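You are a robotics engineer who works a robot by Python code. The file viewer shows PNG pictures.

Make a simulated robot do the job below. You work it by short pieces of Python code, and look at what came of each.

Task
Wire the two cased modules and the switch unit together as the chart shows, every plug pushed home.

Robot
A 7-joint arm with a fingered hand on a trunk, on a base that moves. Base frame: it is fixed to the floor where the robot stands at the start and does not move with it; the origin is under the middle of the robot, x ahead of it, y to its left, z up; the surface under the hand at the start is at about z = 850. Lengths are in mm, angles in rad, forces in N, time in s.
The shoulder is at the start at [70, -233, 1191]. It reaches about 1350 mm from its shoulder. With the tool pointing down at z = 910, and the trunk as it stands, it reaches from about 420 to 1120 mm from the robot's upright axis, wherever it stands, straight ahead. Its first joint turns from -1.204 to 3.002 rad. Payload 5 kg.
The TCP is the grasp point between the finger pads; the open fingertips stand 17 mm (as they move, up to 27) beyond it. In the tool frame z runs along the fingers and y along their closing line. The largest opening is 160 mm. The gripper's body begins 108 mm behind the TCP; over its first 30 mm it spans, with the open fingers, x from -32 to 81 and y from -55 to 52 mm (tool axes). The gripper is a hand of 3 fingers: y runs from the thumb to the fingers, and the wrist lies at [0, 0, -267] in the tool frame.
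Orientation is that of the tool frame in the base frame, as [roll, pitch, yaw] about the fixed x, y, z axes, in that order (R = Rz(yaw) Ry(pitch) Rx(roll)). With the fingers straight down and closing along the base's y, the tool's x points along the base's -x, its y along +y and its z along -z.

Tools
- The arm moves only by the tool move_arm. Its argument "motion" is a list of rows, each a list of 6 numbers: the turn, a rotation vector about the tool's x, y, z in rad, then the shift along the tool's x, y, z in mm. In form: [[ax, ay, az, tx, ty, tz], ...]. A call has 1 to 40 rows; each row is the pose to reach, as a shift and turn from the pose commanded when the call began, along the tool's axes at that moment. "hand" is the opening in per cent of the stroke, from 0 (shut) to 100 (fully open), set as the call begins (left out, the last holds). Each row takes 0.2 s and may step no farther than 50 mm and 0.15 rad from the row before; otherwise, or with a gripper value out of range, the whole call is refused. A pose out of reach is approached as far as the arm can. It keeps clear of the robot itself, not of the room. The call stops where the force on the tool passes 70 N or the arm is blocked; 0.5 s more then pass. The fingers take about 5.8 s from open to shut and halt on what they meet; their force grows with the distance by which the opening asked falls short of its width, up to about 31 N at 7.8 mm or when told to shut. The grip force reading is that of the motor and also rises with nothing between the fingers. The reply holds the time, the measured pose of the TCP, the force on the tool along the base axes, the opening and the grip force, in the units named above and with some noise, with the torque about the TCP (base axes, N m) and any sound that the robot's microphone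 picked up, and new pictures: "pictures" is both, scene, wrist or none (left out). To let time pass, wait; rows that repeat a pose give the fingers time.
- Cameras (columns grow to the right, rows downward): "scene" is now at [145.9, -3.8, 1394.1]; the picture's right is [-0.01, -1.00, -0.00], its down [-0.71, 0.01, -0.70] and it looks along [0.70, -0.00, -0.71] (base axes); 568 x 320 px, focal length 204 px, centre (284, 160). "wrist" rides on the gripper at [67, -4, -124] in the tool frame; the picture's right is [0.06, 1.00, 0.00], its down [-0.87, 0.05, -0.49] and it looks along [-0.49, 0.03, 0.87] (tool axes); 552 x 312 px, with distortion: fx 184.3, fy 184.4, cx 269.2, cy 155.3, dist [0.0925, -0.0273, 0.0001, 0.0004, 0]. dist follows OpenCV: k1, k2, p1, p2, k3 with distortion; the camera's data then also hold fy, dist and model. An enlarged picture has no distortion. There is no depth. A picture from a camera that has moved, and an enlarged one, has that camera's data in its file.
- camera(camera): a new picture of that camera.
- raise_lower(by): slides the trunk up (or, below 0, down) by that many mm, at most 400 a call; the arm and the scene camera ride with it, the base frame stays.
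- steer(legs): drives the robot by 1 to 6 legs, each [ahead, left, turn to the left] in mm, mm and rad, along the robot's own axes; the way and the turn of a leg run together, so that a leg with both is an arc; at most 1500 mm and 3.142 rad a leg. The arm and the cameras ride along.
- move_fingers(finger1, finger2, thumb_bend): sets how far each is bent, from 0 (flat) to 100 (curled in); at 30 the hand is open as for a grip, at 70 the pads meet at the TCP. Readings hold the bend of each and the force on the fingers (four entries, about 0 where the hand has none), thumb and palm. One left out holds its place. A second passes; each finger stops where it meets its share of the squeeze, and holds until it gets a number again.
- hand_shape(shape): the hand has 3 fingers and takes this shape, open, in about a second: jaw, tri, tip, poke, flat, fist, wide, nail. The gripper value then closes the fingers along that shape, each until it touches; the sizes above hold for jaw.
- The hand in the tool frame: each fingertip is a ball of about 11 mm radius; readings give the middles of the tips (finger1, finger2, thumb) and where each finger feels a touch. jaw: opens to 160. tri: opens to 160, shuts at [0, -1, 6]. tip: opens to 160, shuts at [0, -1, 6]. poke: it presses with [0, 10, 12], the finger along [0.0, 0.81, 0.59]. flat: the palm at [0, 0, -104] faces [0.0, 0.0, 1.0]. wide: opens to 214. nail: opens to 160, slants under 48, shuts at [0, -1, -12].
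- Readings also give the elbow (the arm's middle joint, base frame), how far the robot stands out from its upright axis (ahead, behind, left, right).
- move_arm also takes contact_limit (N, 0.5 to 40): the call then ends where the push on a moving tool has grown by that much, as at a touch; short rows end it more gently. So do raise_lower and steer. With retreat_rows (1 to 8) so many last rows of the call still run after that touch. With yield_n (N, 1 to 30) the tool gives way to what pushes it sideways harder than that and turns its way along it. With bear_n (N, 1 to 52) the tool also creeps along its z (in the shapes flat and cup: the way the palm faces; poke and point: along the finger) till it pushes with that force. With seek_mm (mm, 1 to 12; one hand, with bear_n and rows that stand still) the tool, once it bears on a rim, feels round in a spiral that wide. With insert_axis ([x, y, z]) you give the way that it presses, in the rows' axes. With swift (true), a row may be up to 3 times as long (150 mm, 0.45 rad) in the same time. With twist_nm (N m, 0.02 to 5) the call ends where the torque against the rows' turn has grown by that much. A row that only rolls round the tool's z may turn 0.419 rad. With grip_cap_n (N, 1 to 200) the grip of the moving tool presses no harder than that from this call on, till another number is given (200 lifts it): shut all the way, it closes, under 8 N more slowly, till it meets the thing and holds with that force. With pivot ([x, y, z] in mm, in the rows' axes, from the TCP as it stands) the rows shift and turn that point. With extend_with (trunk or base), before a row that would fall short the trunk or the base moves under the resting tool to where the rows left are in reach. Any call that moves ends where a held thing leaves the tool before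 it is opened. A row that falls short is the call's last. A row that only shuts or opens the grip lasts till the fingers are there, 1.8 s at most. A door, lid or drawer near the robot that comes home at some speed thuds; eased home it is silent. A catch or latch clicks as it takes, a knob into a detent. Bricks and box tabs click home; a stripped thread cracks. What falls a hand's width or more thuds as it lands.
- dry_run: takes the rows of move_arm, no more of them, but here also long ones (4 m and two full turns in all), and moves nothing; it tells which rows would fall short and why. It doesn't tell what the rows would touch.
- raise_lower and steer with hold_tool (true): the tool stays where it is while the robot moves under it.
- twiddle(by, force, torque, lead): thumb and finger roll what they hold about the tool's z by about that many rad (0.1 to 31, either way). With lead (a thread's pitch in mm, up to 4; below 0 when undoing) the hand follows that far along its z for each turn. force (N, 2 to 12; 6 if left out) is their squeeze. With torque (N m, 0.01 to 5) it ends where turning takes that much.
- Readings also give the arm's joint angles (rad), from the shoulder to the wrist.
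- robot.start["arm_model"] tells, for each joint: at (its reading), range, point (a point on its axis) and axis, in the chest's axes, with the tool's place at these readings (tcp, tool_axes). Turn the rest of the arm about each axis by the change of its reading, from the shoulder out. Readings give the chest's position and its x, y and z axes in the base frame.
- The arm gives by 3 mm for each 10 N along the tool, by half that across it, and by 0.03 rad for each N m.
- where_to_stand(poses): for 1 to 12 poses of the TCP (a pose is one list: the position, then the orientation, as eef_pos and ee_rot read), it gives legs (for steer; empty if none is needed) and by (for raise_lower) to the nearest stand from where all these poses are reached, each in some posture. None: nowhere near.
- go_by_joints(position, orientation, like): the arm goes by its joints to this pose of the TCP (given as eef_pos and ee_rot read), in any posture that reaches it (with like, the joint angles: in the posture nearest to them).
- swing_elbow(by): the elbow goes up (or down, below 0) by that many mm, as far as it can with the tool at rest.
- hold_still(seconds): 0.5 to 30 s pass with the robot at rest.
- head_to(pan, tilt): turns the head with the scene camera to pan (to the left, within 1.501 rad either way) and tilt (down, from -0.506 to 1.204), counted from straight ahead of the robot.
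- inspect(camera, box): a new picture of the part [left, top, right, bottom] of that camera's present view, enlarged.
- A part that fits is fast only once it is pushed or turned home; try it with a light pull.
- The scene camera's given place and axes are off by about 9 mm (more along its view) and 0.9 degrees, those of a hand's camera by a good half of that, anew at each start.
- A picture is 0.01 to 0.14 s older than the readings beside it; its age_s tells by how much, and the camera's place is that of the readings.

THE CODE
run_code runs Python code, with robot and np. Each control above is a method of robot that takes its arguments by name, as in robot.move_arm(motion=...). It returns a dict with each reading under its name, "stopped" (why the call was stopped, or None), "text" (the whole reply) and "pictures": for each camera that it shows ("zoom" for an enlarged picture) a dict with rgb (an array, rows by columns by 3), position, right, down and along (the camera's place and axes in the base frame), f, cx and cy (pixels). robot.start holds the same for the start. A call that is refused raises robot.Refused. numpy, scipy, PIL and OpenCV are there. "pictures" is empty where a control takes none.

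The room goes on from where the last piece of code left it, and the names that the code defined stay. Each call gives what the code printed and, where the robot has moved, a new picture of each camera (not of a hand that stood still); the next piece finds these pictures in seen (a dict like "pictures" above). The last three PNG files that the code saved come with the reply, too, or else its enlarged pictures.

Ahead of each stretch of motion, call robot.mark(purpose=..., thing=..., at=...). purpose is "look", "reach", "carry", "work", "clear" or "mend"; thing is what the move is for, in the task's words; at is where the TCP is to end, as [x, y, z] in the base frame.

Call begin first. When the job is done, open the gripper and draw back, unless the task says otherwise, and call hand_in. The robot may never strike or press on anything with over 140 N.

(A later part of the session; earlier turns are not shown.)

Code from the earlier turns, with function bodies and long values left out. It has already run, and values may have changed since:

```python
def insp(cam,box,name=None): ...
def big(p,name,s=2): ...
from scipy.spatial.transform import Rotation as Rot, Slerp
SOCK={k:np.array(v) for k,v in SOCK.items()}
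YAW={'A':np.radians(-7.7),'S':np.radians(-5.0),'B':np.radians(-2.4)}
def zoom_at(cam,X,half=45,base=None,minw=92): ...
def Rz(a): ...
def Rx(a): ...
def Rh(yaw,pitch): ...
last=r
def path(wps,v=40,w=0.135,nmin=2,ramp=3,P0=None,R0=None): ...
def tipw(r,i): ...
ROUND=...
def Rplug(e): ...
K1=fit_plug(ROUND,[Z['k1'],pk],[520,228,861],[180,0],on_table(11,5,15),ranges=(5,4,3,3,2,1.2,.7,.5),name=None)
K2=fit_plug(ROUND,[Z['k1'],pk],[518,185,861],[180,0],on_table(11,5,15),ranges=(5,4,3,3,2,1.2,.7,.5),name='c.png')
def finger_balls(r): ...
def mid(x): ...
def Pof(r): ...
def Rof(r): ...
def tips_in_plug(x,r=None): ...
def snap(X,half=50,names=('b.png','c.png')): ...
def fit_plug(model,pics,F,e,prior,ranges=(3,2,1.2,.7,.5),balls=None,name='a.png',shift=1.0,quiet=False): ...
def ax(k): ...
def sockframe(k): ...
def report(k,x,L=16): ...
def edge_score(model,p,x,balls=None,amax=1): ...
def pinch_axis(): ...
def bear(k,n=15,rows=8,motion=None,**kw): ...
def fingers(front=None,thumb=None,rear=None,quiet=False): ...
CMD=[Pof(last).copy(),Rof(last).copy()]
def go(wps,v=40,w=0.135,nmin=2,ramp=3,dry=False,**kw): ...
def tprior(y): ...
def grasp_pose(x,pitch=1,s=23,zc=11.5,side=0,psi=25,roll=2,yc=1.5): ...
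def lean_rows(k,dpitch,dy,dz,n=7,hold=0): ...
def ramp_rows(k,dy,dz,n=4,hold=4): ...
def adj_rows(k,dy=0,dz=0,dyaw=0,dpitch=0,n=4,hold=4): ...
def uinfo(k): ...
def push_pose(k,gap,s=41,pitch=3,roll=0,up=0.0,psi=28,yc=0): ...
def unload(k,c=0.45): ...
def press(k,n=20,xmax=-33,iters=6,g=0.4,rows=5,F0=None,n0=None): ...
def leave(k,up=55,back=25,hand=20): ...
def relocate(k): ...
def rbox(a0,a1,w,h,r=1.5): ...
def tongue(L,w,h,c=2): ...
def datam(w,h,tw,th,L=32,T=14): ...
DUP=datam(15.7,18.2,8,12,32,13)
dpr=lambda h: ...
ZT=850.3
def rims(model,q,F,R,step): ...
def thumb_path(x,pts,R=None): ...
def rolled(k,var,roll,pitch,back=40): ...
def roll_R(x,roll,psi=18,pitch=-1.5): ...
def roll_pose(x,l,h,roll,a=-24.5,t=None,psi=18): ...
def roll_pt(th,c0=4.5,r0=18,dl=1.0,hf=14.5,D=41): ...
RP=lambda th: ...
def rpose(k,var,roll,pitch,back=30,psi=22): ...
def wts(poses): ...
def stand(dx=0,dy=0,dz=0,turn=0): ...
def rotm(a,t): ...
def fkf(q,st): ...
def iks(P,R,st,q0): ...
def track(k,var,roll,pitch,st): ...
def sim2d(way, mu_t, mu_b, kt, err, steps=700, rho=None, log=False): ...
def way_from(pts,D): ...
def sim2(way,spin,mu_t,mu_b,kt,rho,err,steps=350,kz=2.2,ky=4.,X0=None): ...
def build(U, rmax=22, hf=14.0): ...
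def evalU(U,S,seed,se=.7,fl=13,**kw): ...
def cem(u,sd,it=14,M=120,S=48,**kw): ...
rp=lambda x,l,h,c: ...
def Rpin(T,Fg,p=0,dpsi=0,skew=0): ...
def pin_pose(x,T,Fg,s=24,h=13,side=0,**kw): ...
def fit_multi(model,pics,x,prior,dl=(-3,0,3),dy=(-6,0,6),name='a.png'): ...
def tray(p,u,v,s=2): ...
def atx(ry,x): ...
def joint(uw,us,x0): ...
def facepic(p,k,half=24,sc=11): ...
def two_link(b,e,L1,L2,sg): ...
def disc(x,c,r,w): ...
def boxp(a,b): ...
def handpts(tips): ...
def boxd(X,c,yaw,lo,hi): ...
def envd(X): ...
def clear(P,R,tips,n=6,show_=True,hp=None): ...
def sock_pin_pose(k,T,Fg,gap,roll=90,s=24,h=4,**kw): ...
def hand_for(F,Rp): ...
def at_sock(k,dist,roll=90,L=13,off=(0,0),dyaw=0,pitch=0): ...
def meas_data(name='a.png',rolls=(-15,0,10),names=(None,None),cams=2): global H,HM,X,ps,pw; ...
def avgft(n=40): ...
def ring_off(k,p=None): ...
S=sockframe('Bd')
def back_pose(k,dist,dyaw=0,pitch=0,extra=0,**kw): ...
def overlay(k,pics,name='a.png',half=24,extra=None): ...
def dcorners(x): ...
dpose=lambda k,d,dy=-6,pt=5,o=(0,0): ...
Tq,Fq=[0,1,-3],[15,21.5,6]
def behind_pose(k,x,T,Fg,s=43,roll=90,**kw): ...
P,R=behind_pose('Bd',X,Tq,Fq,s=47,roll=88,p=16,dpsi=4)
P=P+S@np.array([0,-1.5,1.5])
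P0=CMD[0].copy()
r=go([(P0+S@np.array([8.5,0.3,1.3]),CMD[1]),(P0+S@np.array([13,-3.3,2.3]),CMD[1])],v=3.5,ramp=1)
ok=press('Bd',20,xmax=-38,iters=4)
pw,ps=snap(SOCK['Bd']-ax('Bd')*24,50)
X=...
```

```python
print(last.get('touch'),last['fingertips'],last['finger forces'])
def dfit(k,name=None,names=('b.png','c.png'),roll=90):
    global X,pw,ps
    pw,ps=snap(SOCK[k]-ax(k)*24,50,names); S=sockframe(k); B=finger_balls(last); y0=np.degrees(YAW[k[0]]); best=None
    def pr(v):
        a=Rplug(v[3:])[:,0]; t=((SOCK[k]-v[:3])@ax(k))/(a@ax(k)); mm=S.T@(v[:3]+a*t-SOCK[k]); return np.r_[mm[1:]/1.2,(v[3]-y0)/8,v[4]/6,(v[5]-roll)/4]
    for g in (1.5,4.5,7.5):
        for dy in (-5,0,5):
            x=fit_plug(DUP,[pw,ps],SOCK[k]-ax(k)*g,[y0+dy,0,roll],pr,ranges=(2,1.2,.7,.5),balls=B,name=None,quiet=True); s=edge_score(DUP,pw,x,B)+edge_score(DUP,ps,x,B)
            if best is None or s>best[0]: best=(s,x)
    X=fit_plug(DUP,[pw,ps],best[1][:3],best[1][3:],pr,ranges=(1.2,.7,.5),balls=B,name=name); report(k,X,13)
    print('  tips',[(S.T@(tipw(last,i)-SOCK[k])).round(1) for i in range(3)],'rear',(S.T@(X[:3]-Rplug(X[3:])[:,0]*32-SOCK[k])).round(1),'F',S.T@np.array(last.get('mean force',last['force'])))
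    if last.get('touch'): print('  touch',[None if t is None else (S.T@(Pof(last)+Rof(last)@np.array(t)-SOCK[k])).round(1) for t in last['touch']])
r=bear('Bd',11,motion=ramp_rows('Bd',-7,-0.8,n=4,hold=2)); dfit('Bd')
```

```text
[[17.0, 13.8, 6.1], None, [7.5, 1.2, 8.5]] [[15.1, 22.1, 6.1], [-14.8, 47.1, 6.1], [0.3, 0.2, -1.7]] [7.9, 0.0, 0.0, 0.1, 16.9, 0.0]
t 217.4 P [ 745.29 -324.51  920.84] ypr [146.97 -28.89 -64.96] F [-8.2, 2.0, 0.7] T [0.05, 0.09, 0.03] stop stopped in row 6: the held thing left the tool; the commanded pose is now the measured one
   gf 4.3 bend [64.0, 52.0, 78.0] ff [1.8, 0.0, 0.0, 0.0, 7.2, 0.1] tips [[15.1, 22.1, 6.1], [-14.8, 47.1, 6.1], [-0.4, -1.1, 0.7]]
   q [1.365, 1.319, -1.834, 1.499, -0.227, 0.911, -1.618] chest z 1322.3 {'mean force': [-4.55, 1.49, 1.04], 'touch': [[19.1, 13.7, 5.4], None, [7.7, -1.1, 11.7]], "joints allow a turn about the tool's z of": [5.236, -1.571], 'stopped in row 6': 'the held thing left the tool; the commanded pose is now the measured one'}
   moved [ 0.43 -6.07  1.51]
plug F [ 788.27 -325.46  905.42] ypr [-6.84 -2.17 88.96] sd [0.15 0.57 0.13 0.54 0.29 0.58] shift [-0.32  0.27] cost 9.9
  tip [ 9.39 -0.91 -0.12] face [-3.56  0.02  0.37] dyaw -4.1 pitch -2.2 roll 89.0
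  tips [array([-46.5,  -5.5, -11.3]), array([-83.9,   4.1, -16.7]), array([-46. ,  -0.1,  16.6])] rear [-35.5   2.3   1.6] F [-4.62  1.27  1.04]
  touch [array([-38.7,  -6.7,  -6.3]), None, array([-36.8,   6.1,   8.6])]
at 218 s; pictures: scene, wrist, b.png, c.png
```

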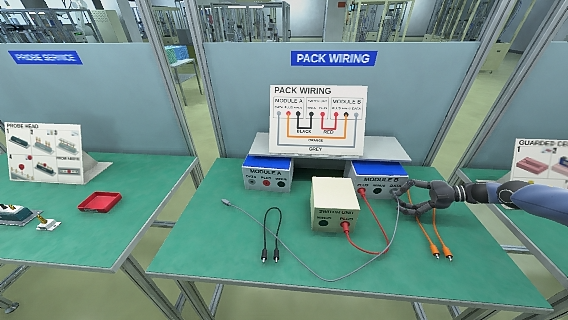

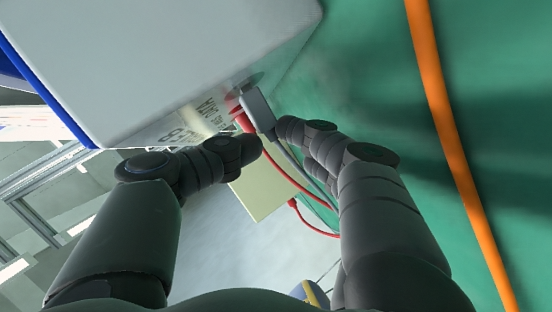

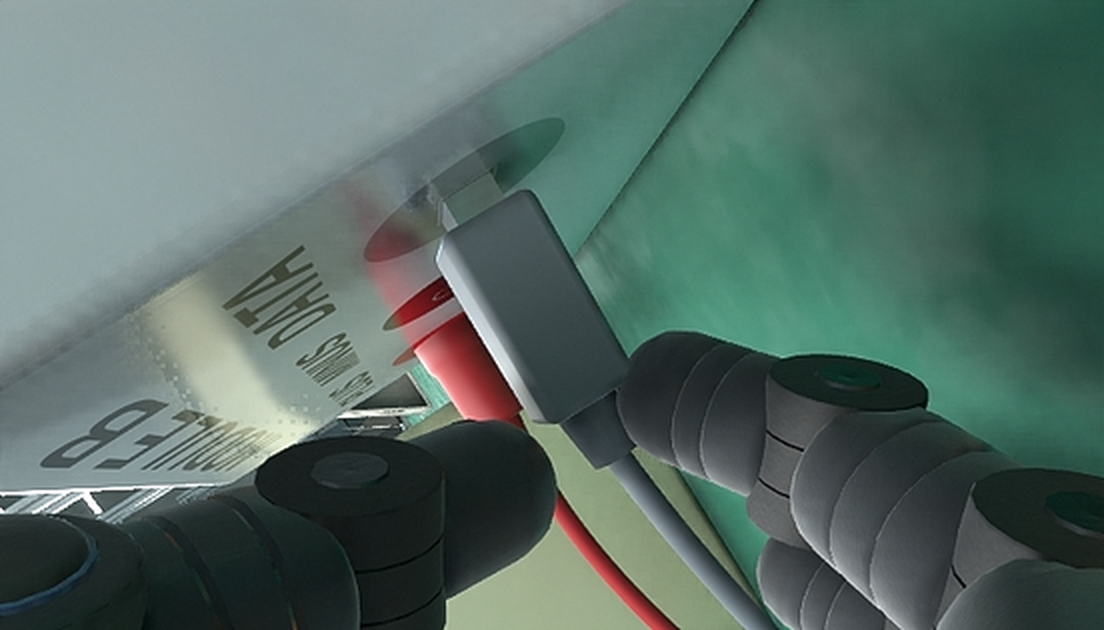

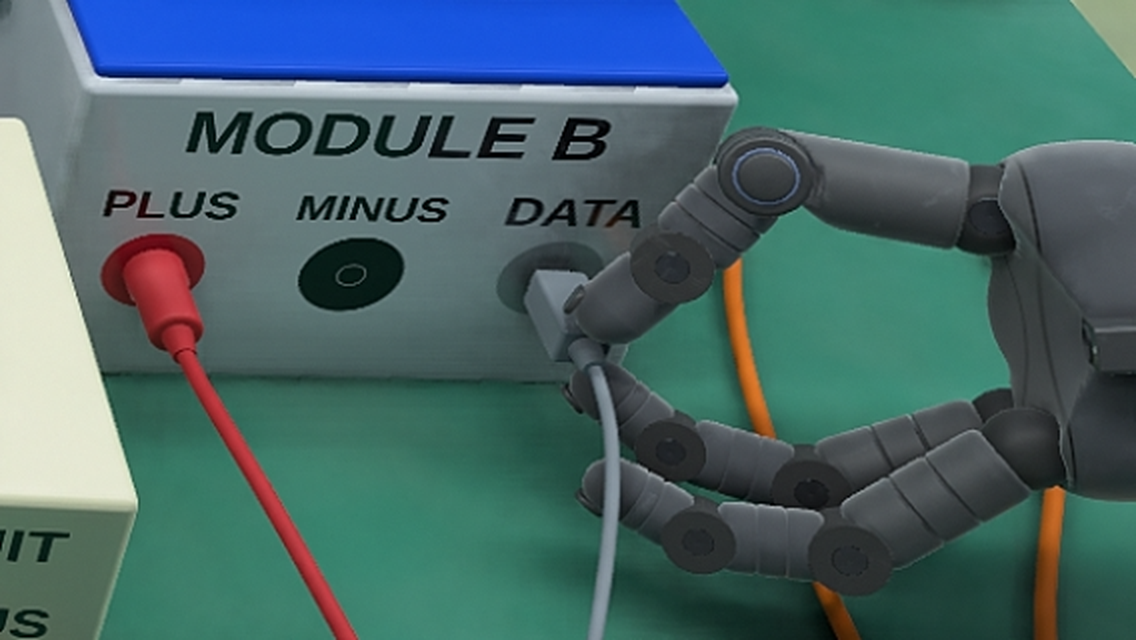

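```python
r=bear('Bd',7,motion=ramp_rows('Bd',-0.5,-3.5,n=2,hold=1)); print(r.get('heard'))
ok=press('Bd',20,xmax=-38,iters=2,F0=[0,0,0]); print(ok); dfit('Bd')
```

```text
t 218.8 P [ 746.52 -325.88  917.96] ypr [146.92 -29.08 -64.92] F [-10.7, -2.4, 3.9] T [0.01, 0.17, -0.04] stop None
   gf 7.2 bend [64.0, 52.0, 72.0] ff [8.2, 0.0, 0.1, 0.0, 6.7, 0.0] tips [[15.5, 22.4, 7.5], [-14.8, 47.1, 6.1], [-0.2, 0.1, 1.6]]
   q [1.36, 1.314, -1.833, 1.489, -0.223, 0.916, -1.616] chest z 1322.6 {'touch': [[18.2, 15.0, 8.5], None, [7.5, 0.1, 11.9]], "joints allow a turn about the tool's z of": [5.236, -1.745]}
   moved [ 1.3  -1.31 -2.88]
None
0 220.3 d [0. 0.] F [-5.52 -0.04  0.8 ] pinch [-34.99  -3.26   2.24] D 34.5 gf 7.2 None None
False
plug F [ 787.8  -325.49  905.61] ypr [-7.21 -2.15 87.51] sd [0.23 0.68 0.15 0.57 0.35 0.66] shift [-0.15  0.2 ] cost 7.2
  tip [ 8.92 -1.04  0.07] face [-4.03 -0.02  0.56] dyaw -4.5 pitch -2.1 roll 87.5
  tips [array([-36. ,  -5.9, -15. ]), array([-73.8,   4.3, -20.4]), array([-32.3,  -1. ,  18.9])] rear [-35.9   2.5   1.8] F [-5.33 -0.08  1.4 ]
  touch [array([-36.8,  -5.1,  -6.7]), None, array([-31.8,  -1.5,   9.1])]
at 220 s; pictures: scene, wrist, b.png, c.png
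```

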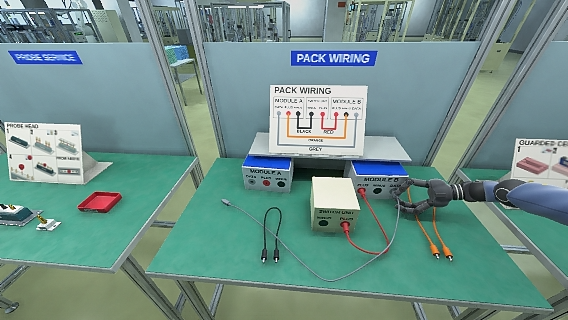

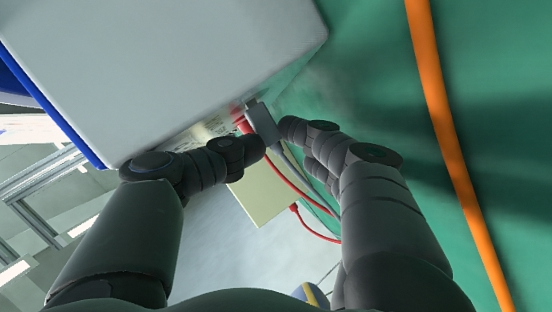

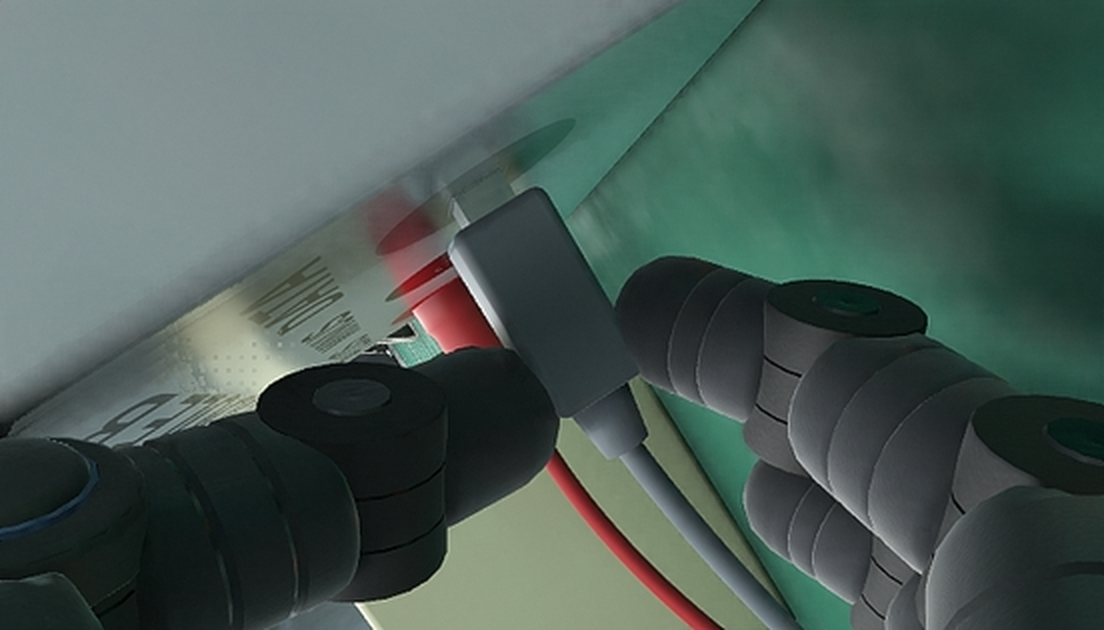

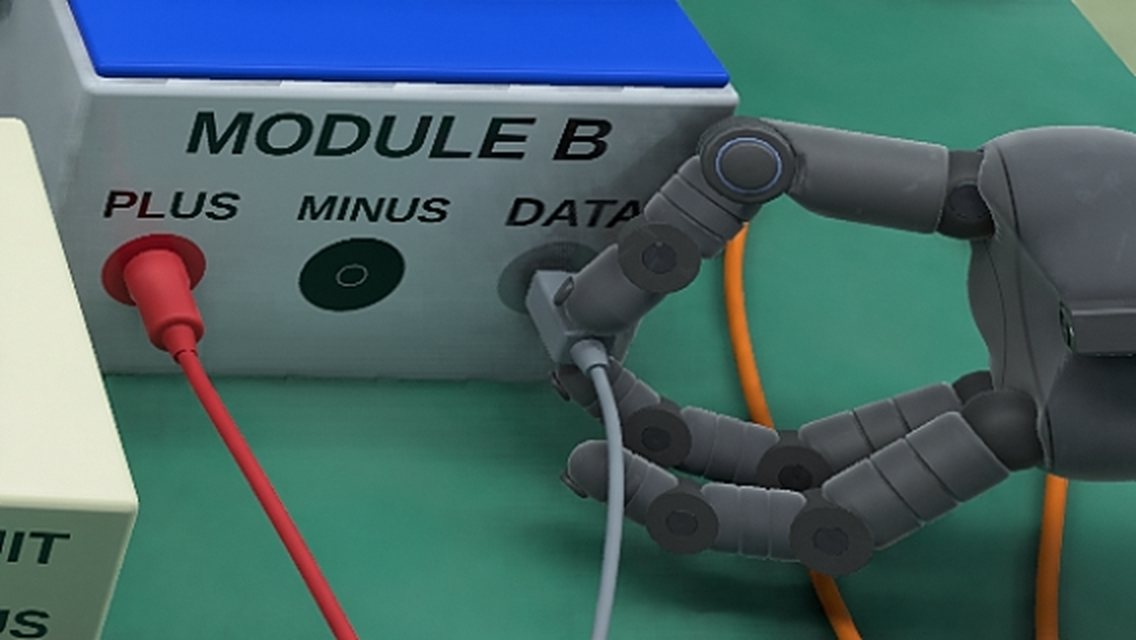

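```python
def pathclear(wp,tips,v=12,w=0.1):
    hp=handpts(tips); res=[clear(P,R,tips,show_=False,hp=hp)[0] for P,R in path(wp,v,w,2,1,P0=CMD[0],R0=CMD[1])]; i=int(np.argmin([a[0] for a in res])); print('   min clearance',res[i],'at',i,'of',len(res),'end',res[-1]); return res
CMD[:]=[Pof(last)-ax('Bd')*(np.array(last['force'])@ax('Bd'))*0.45,Rof(last).copy()]
sh=lambda p,d:(p[0]+S@np.array(d,float),p[1])
wp=[sh(push_pose('Bd',4,s=45,pitch=10,roll=60,yc=11),[0,2,1.5]),sh(push_pose('Bd',4,s=47,pitch=7,roll=30,yc=4),[0,2,1.5]),sh(push_pose('Bd',4,s=44,pitch=5,yc=-1),[0,2,1.5])]
pathclear(wp,[[15,33,6],[-15,33,6],[0,-20,5]]); pathclear(wp,[[15,33,6],[-15,33,6],[0,-33,5]]); print(go(wp,dry=True))
robot.mark(purpose='work',thing='grey plug: push it home from behind',at=[float(v) for v in wp[-1][0]+ax('Bd')*6])
r=fingers(front=58.5,thumb=72)
r=go(wp,v=9,w=0.125,ramp=2,hand=26)
dfit('Bd')
```

```text
min clearance (1.3, 'thj2', 'B') at 0 of 14 end (15.4, 'thj2', 'B')
   min clearance (-1.6, 'thj2', 'B') at 0 of 14 end (12.1, 'thj2', 'B')
13 every row is in reach
True
t 221.5 P [ 758.8  -324.32  917.68] ypr [146.89 -28.66 -65.01] F [-0.8, 1.0, 0.1] T [-0.03, -0.04, -0.02] stop None
   gf 0.5 bend [58.0, 52.0, 67.0] ff [0.0, 0.0, 0.1, 0.0, 0.6, 0.0] tips [[15.1, 33.9, 5.8], [-14.8, 47.1, 6.1], [0.0, -10.7, -0.7]]
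   q [1.358, 1.3, -1.827, 1.471, -0.22, 0.916, -1.616] chest z 1321.4 {'mean force': [-1.62, -0.93, 1.68], 'touch': [None, None, [11.3, -63.7, -46.0]]}
t 225.0 P [ 737.29 -316.46  911.22] ypr [148.89   4.69  -2.65] F [1.3, -0.4, -0.4] T [-0.04, 0.02, -0.01] stop None
   gf 0.0 bend [60.0, 60.0, 59.0] ff [0.0, 0.1, 0.0, 0.0, 0.1, 0.0] tips [[15.2, 31.3, 5.6], [-15.1, 30.9, 5.3], [-0.3, -32.9, 5.2]]
   q [1.911, 1.004, -2.176, 1.74, -1.162, 0.058, -1.894] chest z 1323.1 {"joints allow a turn about the tool's z of": [4.887, -1.047]}
   miss cam [0.7  1.93 0.01] eef [-1.38  2.19  0.79] rot [ 0.11 -0.39 -0.27]
plug F [ 787.86 -324.92  904.9 ] ypr [-8.25 -1.31 90.38] sd [0.26 0.15 0.66 0.3  0.67 0.7 ] shift [ 0.33 -0.08] cost 8.9
  tip [ 8.94 -0.71 -0.45] face [-4.    0.55 -0.15] dyaw -5.5 pitch -1.3 roll 90.4
  tips [array([-55.8, -28.2,   0.4]), array([-82.2, -13.4,  -1.8]), array([-39.2,  35.7,   2.5])] rear [-35.8   3.6   0.6] F [ 1.32 -0.34 -0.4 ]
at 225 s; pictures: scene, wrist, b.png, c.png
```

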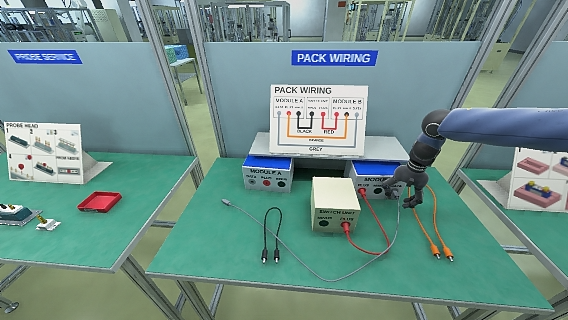

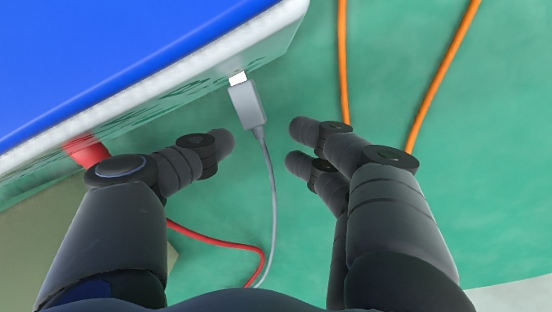

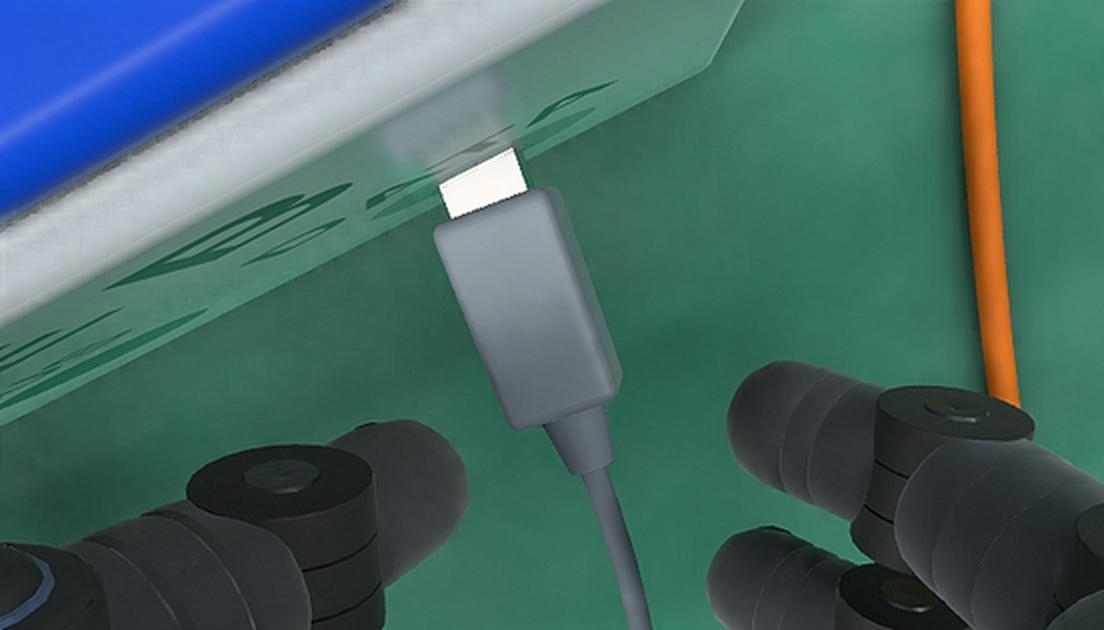

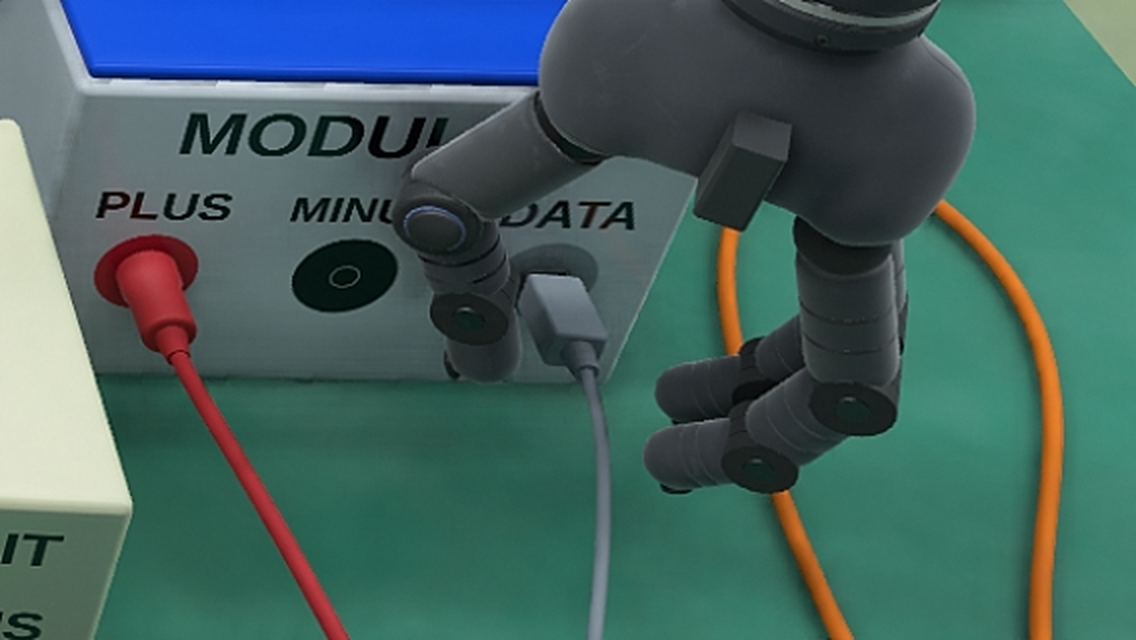

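```python
r=fingers(front=70.3,thumb=70,rear=58)
m=S.T@(Pof(r)+Rof(r)@pinch_axis()[1]-SOCK['Bd']); print(m)
CMD[:]=[Pof(last).copy(),Rof(last).copy()]
r=go([(CMD[0]+S@(np.array([-43,-0.8,0.3])-m),CMD[1])],v=2.5,ramp=1); print(S.T@np.array(r['force']),r.get('heard'))
dfit('Bd')
```

```text
t 226.4 P [ 736.63 -317.28  911.14] ypr [148.84   4.67  -2.71] F [-0.9, -1.1, 0.2] T [0.02, -0.03, -0.05] stop None
   gf 3.6 bend [70.0, 57.0, 70.0] ff [4.5, 0.0, 0.0, 0.0, 3.0, 0.0] tips [[15.3, 11.5, 7.1], [-14.9, 37.2, 6.0], [0.6, -11.7, 4.8]]
   q [1.911, 1.004, -2.178, 1.74, -1.162, 0.058, -1.892] chest z 1323.0 {'mean force': [-0.53, -0.38, 0.05], 'touch': [[18.2, 3.7, 8.3], None, [6.0, -3.3, 6.1]]}
[-47.96   2.08   0.82]
t 227.5 P [ 739.35 -319.5   909.84] ypr [148.89   4.37  -2.64] F [-7.8, -0.2, 0.8] T [-0.02, 0.05, -0.04] stop None
   gf 4.0 bend [69.0, 57.0, 70.0] ff [4.6, 0.0, 0.0, 0.1, 2.3, 0.1] tips [[14.8, 13.3, 7.0], [-14.9, 37.2, 6.0], [0.6, -11.7, 4.8]]
   q [1.908, 0.998, -2.176, 1.726, -1.162, 0.065, -1.901] chest z 1322.3 {'touch': [[18.1, 5.9, 7.3], None, [10.3, -9.0, 6.6]], "joints allow a turn about the tool's z of": [4.887, -1.047]}
   miss cam [-2.1   0.89 -0.78] eef [-3.45  0.69  0.68] rot [0.1  0.29 0.05]
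[-7.78 -0.57  0.8 ] None
plug F [ 785.38 -325.54  904.45] ypr [-1.72  0.8  92.44] sd [0.16 0.15 0.64 0.35 1.02 0.7 ] shift [ 0.06 -0.31] cost 2.0
  tip [ 6.55  0.03 -0.41] face [-6.45 -0.19 -0.59] dyaw 1.0 pitch 0.8 roll 92.4
  tips [array([-45.4, -15. ,  -1.7]), array([-82.8, -22. ,  -4. ]), array([-46.2,  13.7,   0.6])] rear [-38.4  -0.8  -1. ] F [-7.78 -0.57  0.8 ]
  touch [array([-39. , -10.1,  -1.4]), None, array([-38.8,   6.7,  -0.6])]
at 228 s; pictures: scene, wrist, b.png, c.png
```

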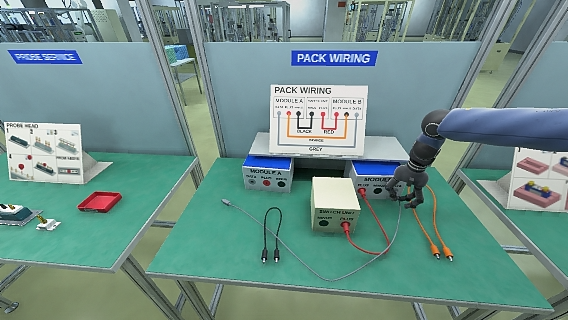

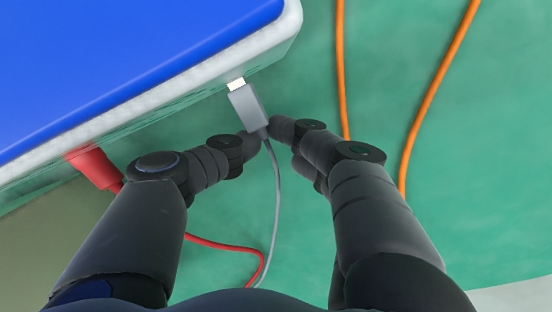

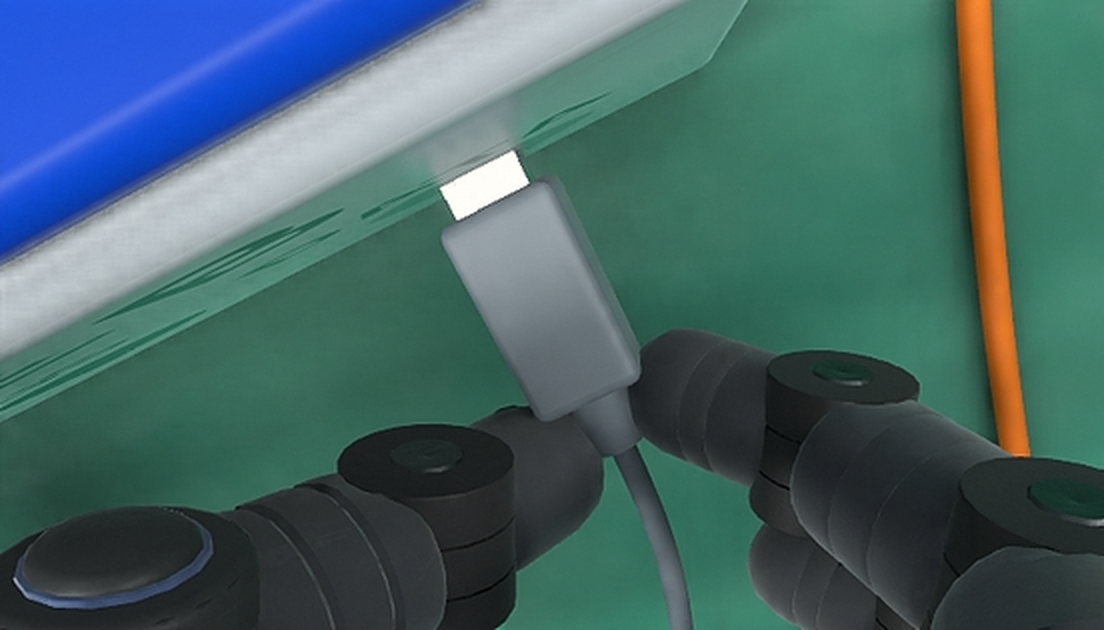

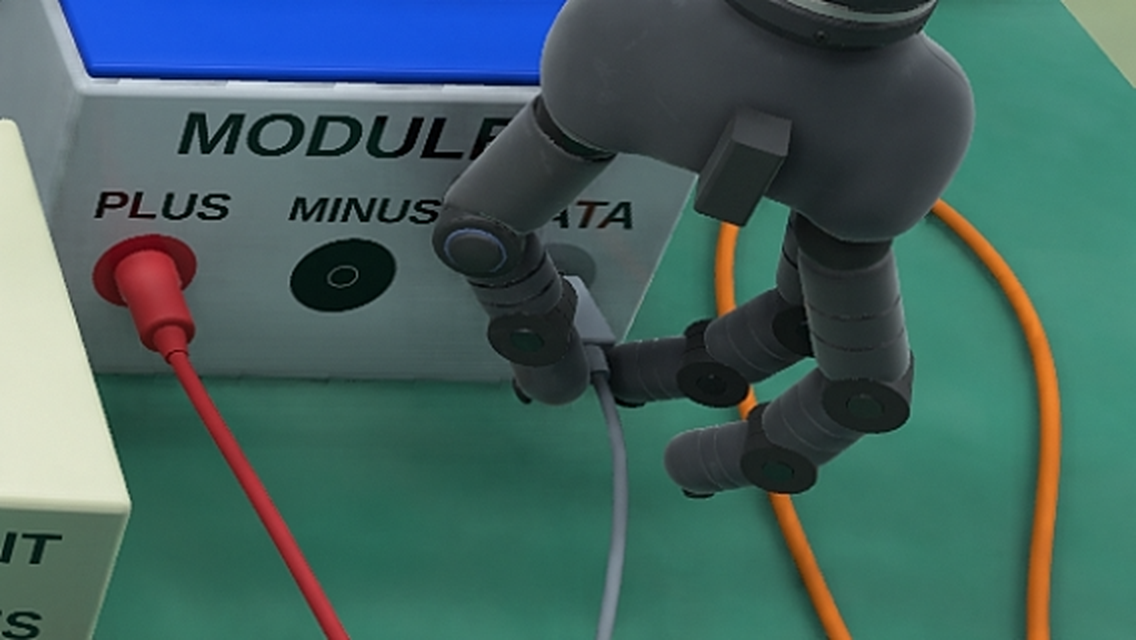

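```python
ok=press('Bd',20,xmax=-36,iters=2); print(ok); dfit('Bd')
```

```text
0 229.0 d [-0.23  0.32] F [-13.35   0.61   1.17] pinch [-41.25  -0.98  -0.98] D 29.1 gf 7.4 snap None
1 229.8 d [0.24 0.47] F [-21.54   0.38   1.3 ] pinch [-41.58  -0.19   0.33] D 29.2 gf 10.4 None None
True
plug F [ 788.51 -325.52  904.85] ypr [-2.85 -0.27 91.71] sd [0.11 0.18 0.69 0.42 1.03 0.88] shift [-0.25 -0.19] cost 1.8
  tip [ 9.68 -0.06 -0.26] face [-3.32 -0.03 -0.2 ] dyaw -0.1 pitch -0.3 roll 91.7
  tips [array([-39.1, -14.2,   0.3]), array([-77.4, -22.3,  -3.2]), array([-40.7,  14.9,   1.2])] rear [-35.3   0.   -0. ] F [-21.54   0.38   1.3 ]
  touch [array([-32.9, -10.1,  -0.1]), None, array([-34.3,   8. ,   0.9])]
at 230 s; pictures: scene, wrist, b.png, c.png
```

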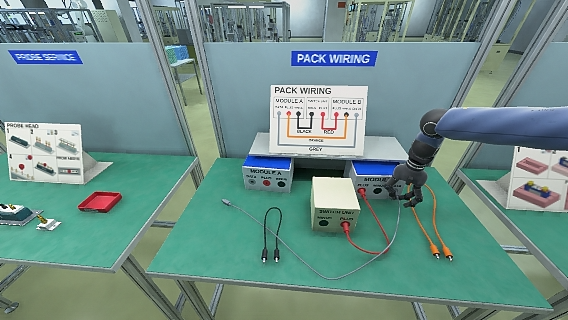

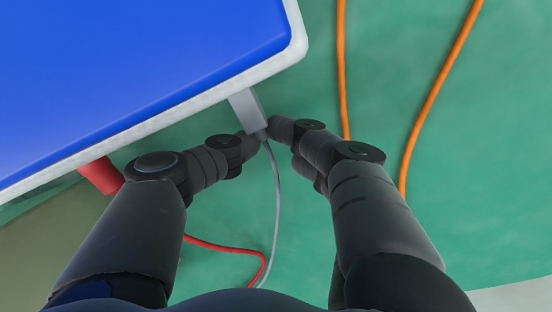

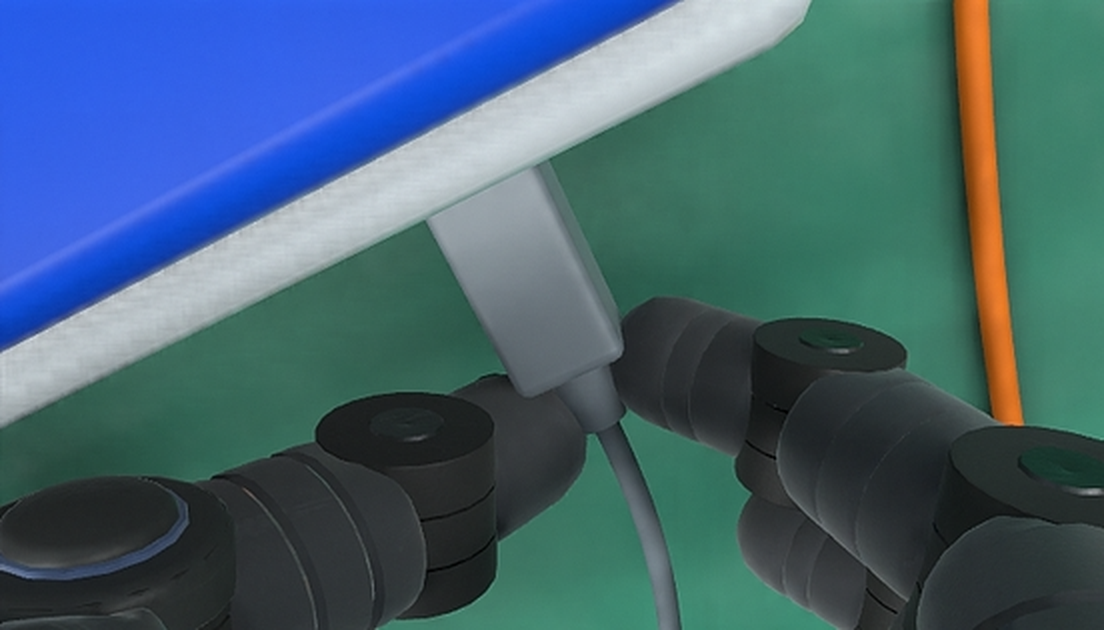

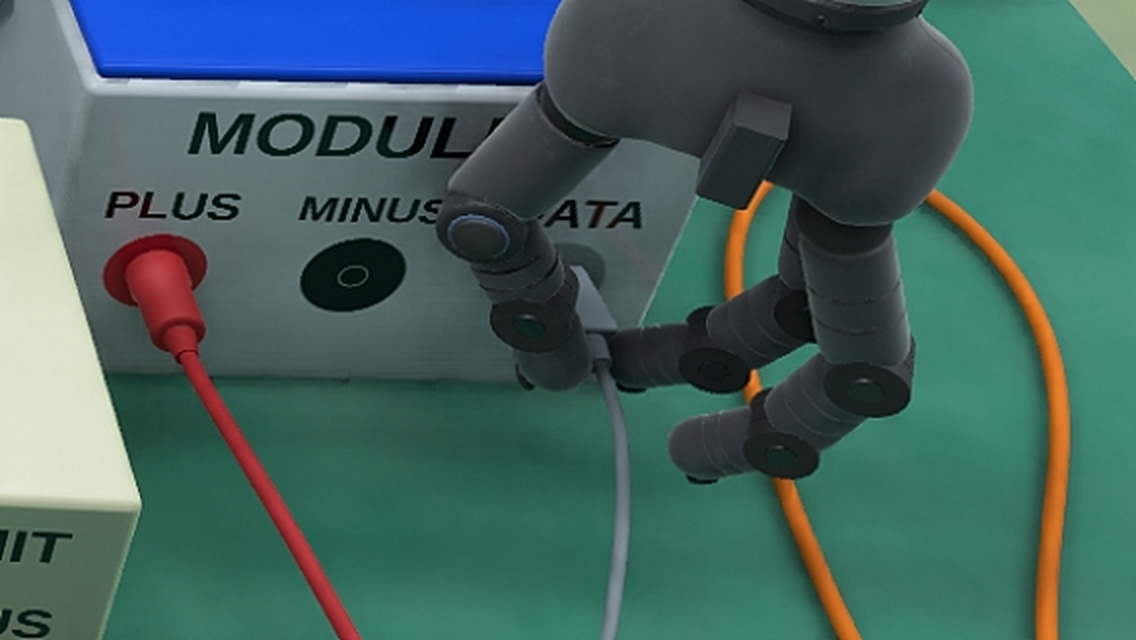

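```python
def scene_fit(model,x,prior,name,half=45,**kw):
    p=zoom_at('scene',mid(x),half); return fit_multi(model,[p],np.array(x,float),prior,name=name,**kw)
K1=scene_fit(ROUND,K1,tprior,'a.png',dl=(-4,0,4),dy=(-5,0,5)); K2=scene_fit(ROUND,K2,tprior,'c.png',dl=(-4,0,4),dy=(-5,0,5))
p2=insp('scene',[200,180,420,310]); p2['cam']='scene'; big(p2,'b.png')
```

```text
plug F [516.65 229.6  860.42] ypr [178.36   1.08  -0.02] sd [0.42 0.15 0.68 0.38 0.85 0.5 ] shift [] cost 5.0
plug F [515.13 186.59 863.25] ypr [180.89   6.53   0.02] sd [0.4  0.14 0.66 0.37 0.8  0.5 ] shift [] cost 4.5
at 230 s; pictures: a.png, c.png, b.png
```

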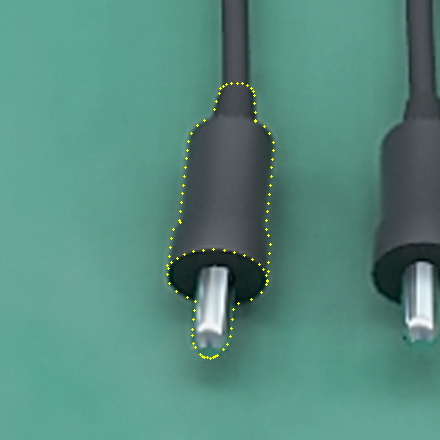

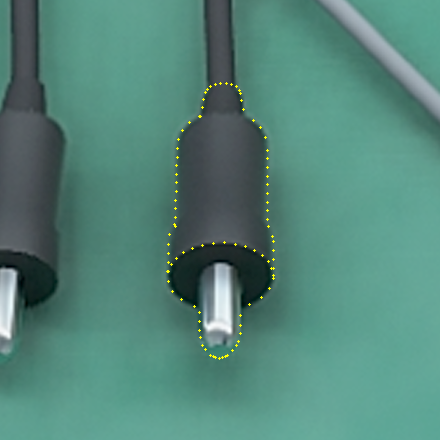

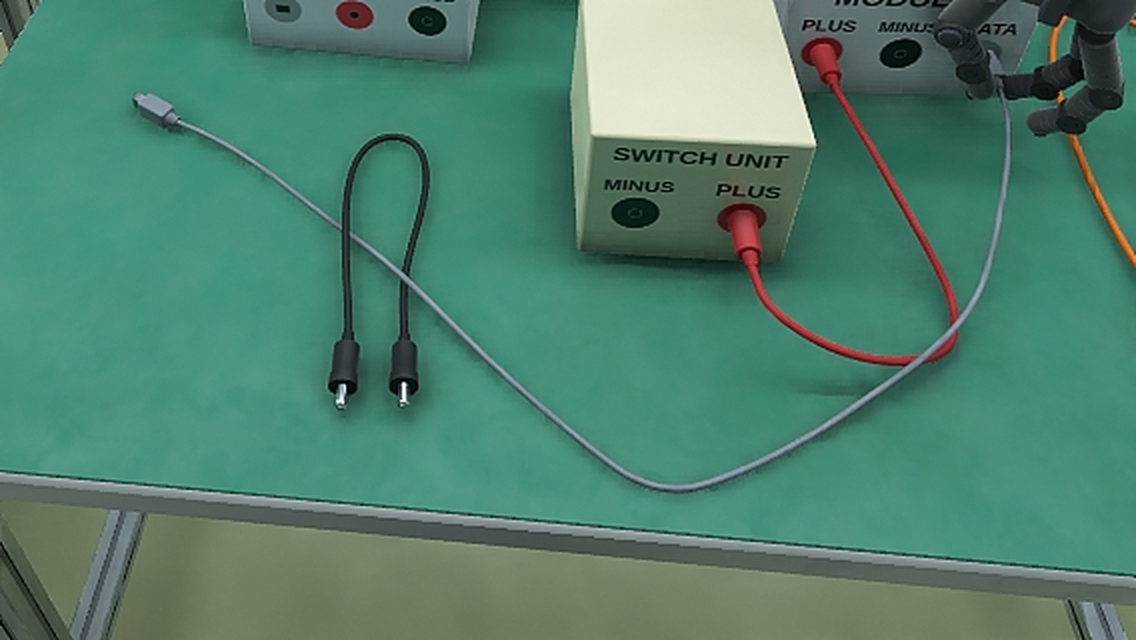

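```python
def leave_wp(k,up=45):
    F=np.array(last.get('mean force',last['force'])); CMD[0]=Pof(last)-ax(k)*(F@ax(k))*0.45; CMD[1]=Rof(last).copy(); P0=Pof(last)
    return [(P0-ax(k)*4,CMD[1]),(P0-ax(k)*10+[0,0,14],CMD[1]),(P0-ax(k)*25+[0,0,up],CMD[1])]
Pg,Rg_=grasp_pose(K1,pitch=-1,roll=2.5,psi=25,s=22,zc=12.5,yc=1)
hv=(Pg+[0,0,24],Rg_)
r=leave('Bd',up=45)
wp=[(np.array([610,-235,990.]),Rh(108,2)),(np.array([525,0,990.]),Rh(45,0)),(np.array([532,190,945.]),Rh(-12,0)),hv]
pathclear(wp,last['fingertips'],v=40,w=0.135); assert go(wp,dry=True)
robot.mark(purpose='reach',thing='black plug',at=[float(v) for v in Pg])
r=go(wp,v=42,w=0.135)
r=fingers(front=63,rear=59,thumb=65.4)
pw,ps=snap(mid(K1),60,('b.png',None))
K1=fit_multi(ROUND,[pw,ps],K1,tprior,dl=(-2,2),dy=(0,))
print(tips_in_plug(K1)+[0,0,K1[2]-ZT])
big(zoom_at('scene',SOCK['Bd'],40),'c.png')
```

```text
t 232.2 P [ 716.78 -320.44  955.65] ypr [148.93   4.55  -2.64] F [-0.4, 0.4, 0.2] T [-0.01, 0.02, 0.0] stop None
   gf 0.0 bend [62.0, 62.0, 62.0] ff [0.0, 0.1, 0.1, 0.0, 0.0, 0.2] tips [[14.1, 26.3, 6.3], [-14.5, 26.3, 6.7], [-0.4, -28.9, 4.7]]
   q [1.97, 1.049, -2.145, 1.799, -1.243, 0.072, -1.883] chest z 1321.9 {"joints allow a turn about the tool's z of": [4.887, -1.047]}
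   miss cam [-3.13 -1.47  0.14] eef [-4.01 -1.43  0.58] rot [-0.08 -0.5   0.25]
   min clearance (21.7, 'thnail', 'bench') at 23 of 24 end (21.7, 'thnail', 'bench')
26 every row is in reach
t 238.0 P [538.52 222.7  887.92] ypr [-26.22  -0.44   2.55] F [0.1, 0.4, -1.2] T [-0.04, -0.02, -0.02] stop None
   gf 0.0 bend [62.0, 62.0, 62.0] ff [0.0, 0.0, 0.0, 0.0, 0.2, 0.0] tips [[14.1, 26.3, 6.3], [-14.5, 26.3, 6.7], [-0.4, -28.9, 4.7]]
   q [1.728, 0.278, -1.925, 2.103, -1.199, -0.061, 2.248] chest z 1321.6 {"joints allow a turn about the tool's z of": [0.698, -5.411]}
   miss cam [-6.27 -1.78 -4.11] eef [-7.29 -1.18 -4.03] rot [-0.39 -0.47  0.45]
t 239.0 P [538.43 222.67 887.81] ypr [-26.19  -0.44   2.57] F [0.2, -0.1, 0.0] T [0.0, -0.01, 0.01] stop None
   gf 0.1 bend [63.0, 59.0, 65.0] ff [0.0, 0.1, 0.0, 0.1, 0.0, 0.0] tips [[15.2, 24.3, 6.0], [-14.5, 31.8, 5.4], [0.0, -21.5, 5.6]]
   q [1.728, 0.278, -1.925, 2.103, -1.199, -0.061, 2.248] chest z 1321.6 {'mean force': [-0.05, -0.18, 0.06]}
plug F [515.65 228.88 860.55] ypr [178.54   1.35  -0.03] sd [0.2  0.12 0.52 0.25 0.55 0.5 ] shift [-0.4  -0.82] cost 10.5
[[-18.9  -23.01  32.95]
 [-48.95 -17.37  34.82]
 [-13.6   24.93  31.28]]
at 239 s; pictures: scene, wrist, b.png, a.png, c.png
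```

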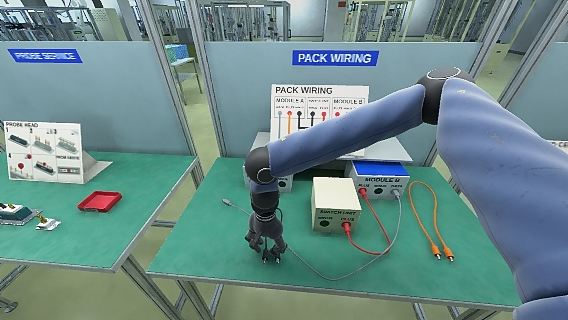

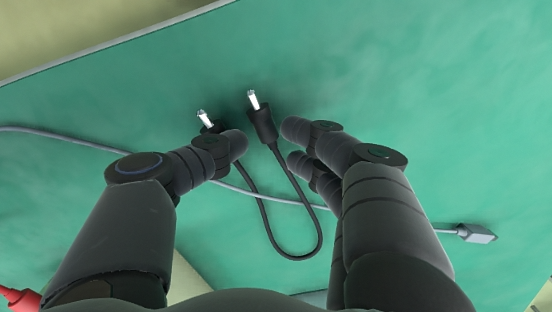

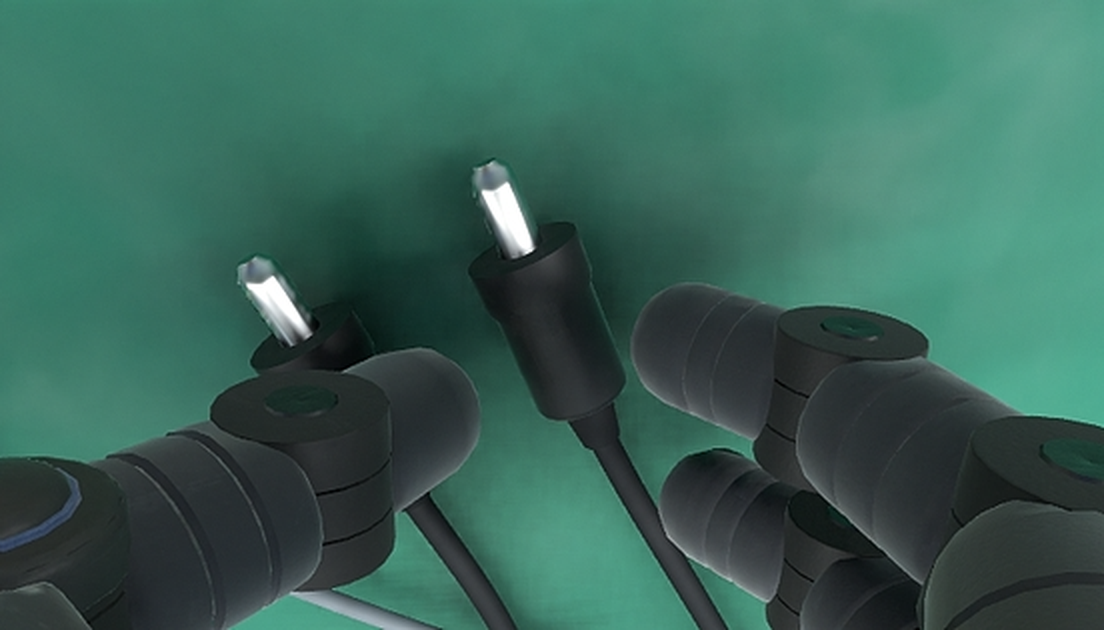

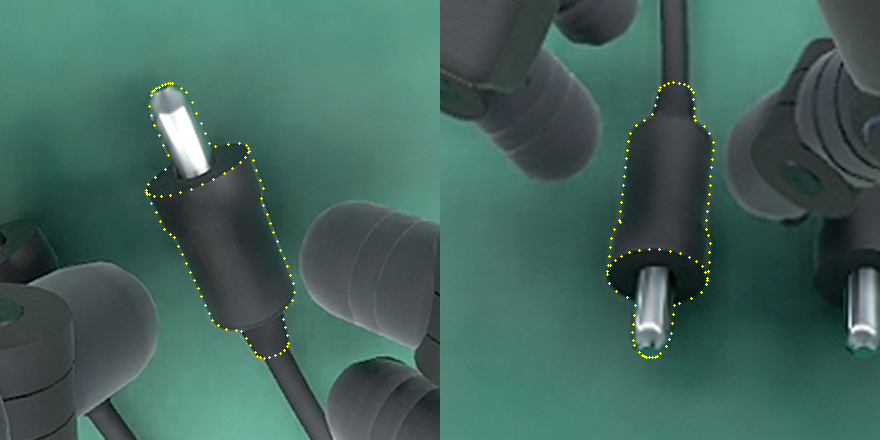

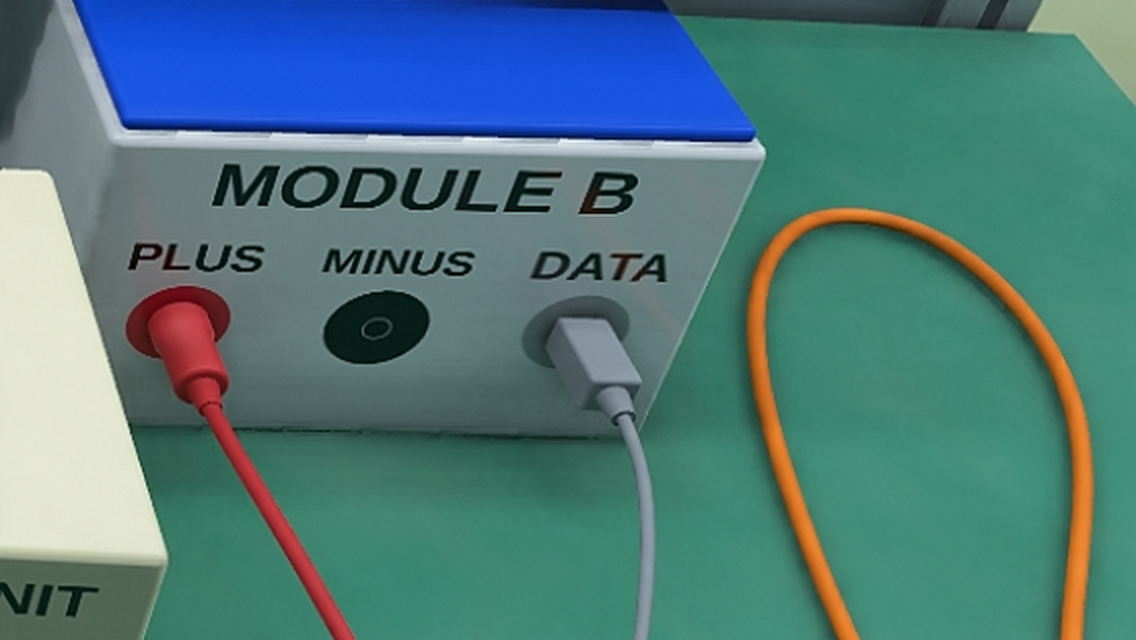

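```python
def sync(): CMD[:]=[Pof(last).copy(),Rof(last).copy()]
def thumb_to(x,a,l,h,R=None):
    R=CMD[1] if R is None else R; return np.r_[x[:2],ZT]+Rz(x[3])@np.array([a,l,h])-R@np.array(last['fingertips'][2],float),R
def tipsh(x): T=tips_in_plug(np.r_[x[:4],0,0])+[0,0,x[2]-ZT]; print(T.round(1).tolist()); return T
r=go([thumb_to(K1,-19.5,21.4,25.5,Rg_)],v=5,ramp=1); T=tipsh(K1)
CMD[0]=Pof(last).copy()
if abs(T[2,1]-21.4)<2.5:
    r=go([thumb_to(K1,-20,21.4,22.5,Rg_),thumb_to(K1,-20,21.4,12.5,Rg_)],v=4,ramp=1,contact_limit=3); T=tipsh(K1)
pw,ps=snap(mid(K1),60,('b.png',None))
K1=fit_multi(ROUND,[pw,ps],K1,tprior,dl=(0,),dy=(0,)); tipsh(K1);
```

```text
t 240.1 P [541.35 224.24 880.58] ypr [-26.56  -0.07   2.53] F [-1.0, 0.3, 0.2] T [0.02, 0.03, -0.01] stop None
   gf 0.1 bend [63.0, 59.0, 65.0] ff [0.0, 0.1, 0.0, 0.1, 0.0, 0.1] tips [[15.2, 24.3, 6.0], [-14.5, 31.8, 5.4], [0.0, -21.5, 5.6]]
   q [1.716, 0.276, -1.93, 2.089, -1.194, -0.068, 2.243] chest z 1321.6 {"joints allow a turn about the tool's z of": [0.698, -5.411]}
   miss cam [-2.78 -1.71 -1.82] eef [-3.03 -3.54 -2.7 ] rot [-0.24 -0.13  0.1 ]
[[-22.5, -24.7, 25.3], [-52.5, -18.8, 26.3], [-16.8, 23.2, 23.7]]
t 241.9 P [544.47 225.94 870.24] ypr [-26.47  -0.13   2.51] F [0.2, -0.2, 1.9] T [-0.08, 0.04, 0.02] stop stopped in row 5: the force on the tool changed by as much as was asked; the commanded pose now lies on the row's line, as far along as the tool got
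   gf 0.7 bend [63.0, 59.0, 66.0] ff [0.0, 0.0, 0.0, 0.0, 2.1, 0.0] tips [[15.2, 24.3, 6.0], [-14.5, 31.8, 5.4], [0.0, -21.5, 5.6]]
   q [1.702, 0.271, -1.937, 2.073, -1.19, -0.079, 2.231] chest z 1321.6 {'touch': [None, None, [2.9, -24.5, 19.0]], "joints allow a turn about the tool's z of": [0.698, -5.411], 'stopped in row 5': "the force on the tool changed by as much as was asked; the commanded pose now lies on the row's line, as far along as the tool got"}
   miss cam [-0.16  0.01  0.84] eef [-1.73  0.07  1.3 ] rot [-0.28 -0.17  0.2 ]
[[-25.5, -26.5, 15.0], [-55.6, -20.7, 16.0], [-19.9, 21.5, 13.4]]
plug F [516.07 229.08 860.83] ypr [178.7    1.54   0.01] sd [0.2  0.14 0.52 0.26 0.56 0.5 ] shift [-0.2  -0.28] cost 9.8
[[-25.2, -26.2, 15.0], [-55.2, -20.3, 16.0], [-19.5, 21.7, 13.4]]
at 242 s; pictures: scene, wrist, b.png, a.png
```

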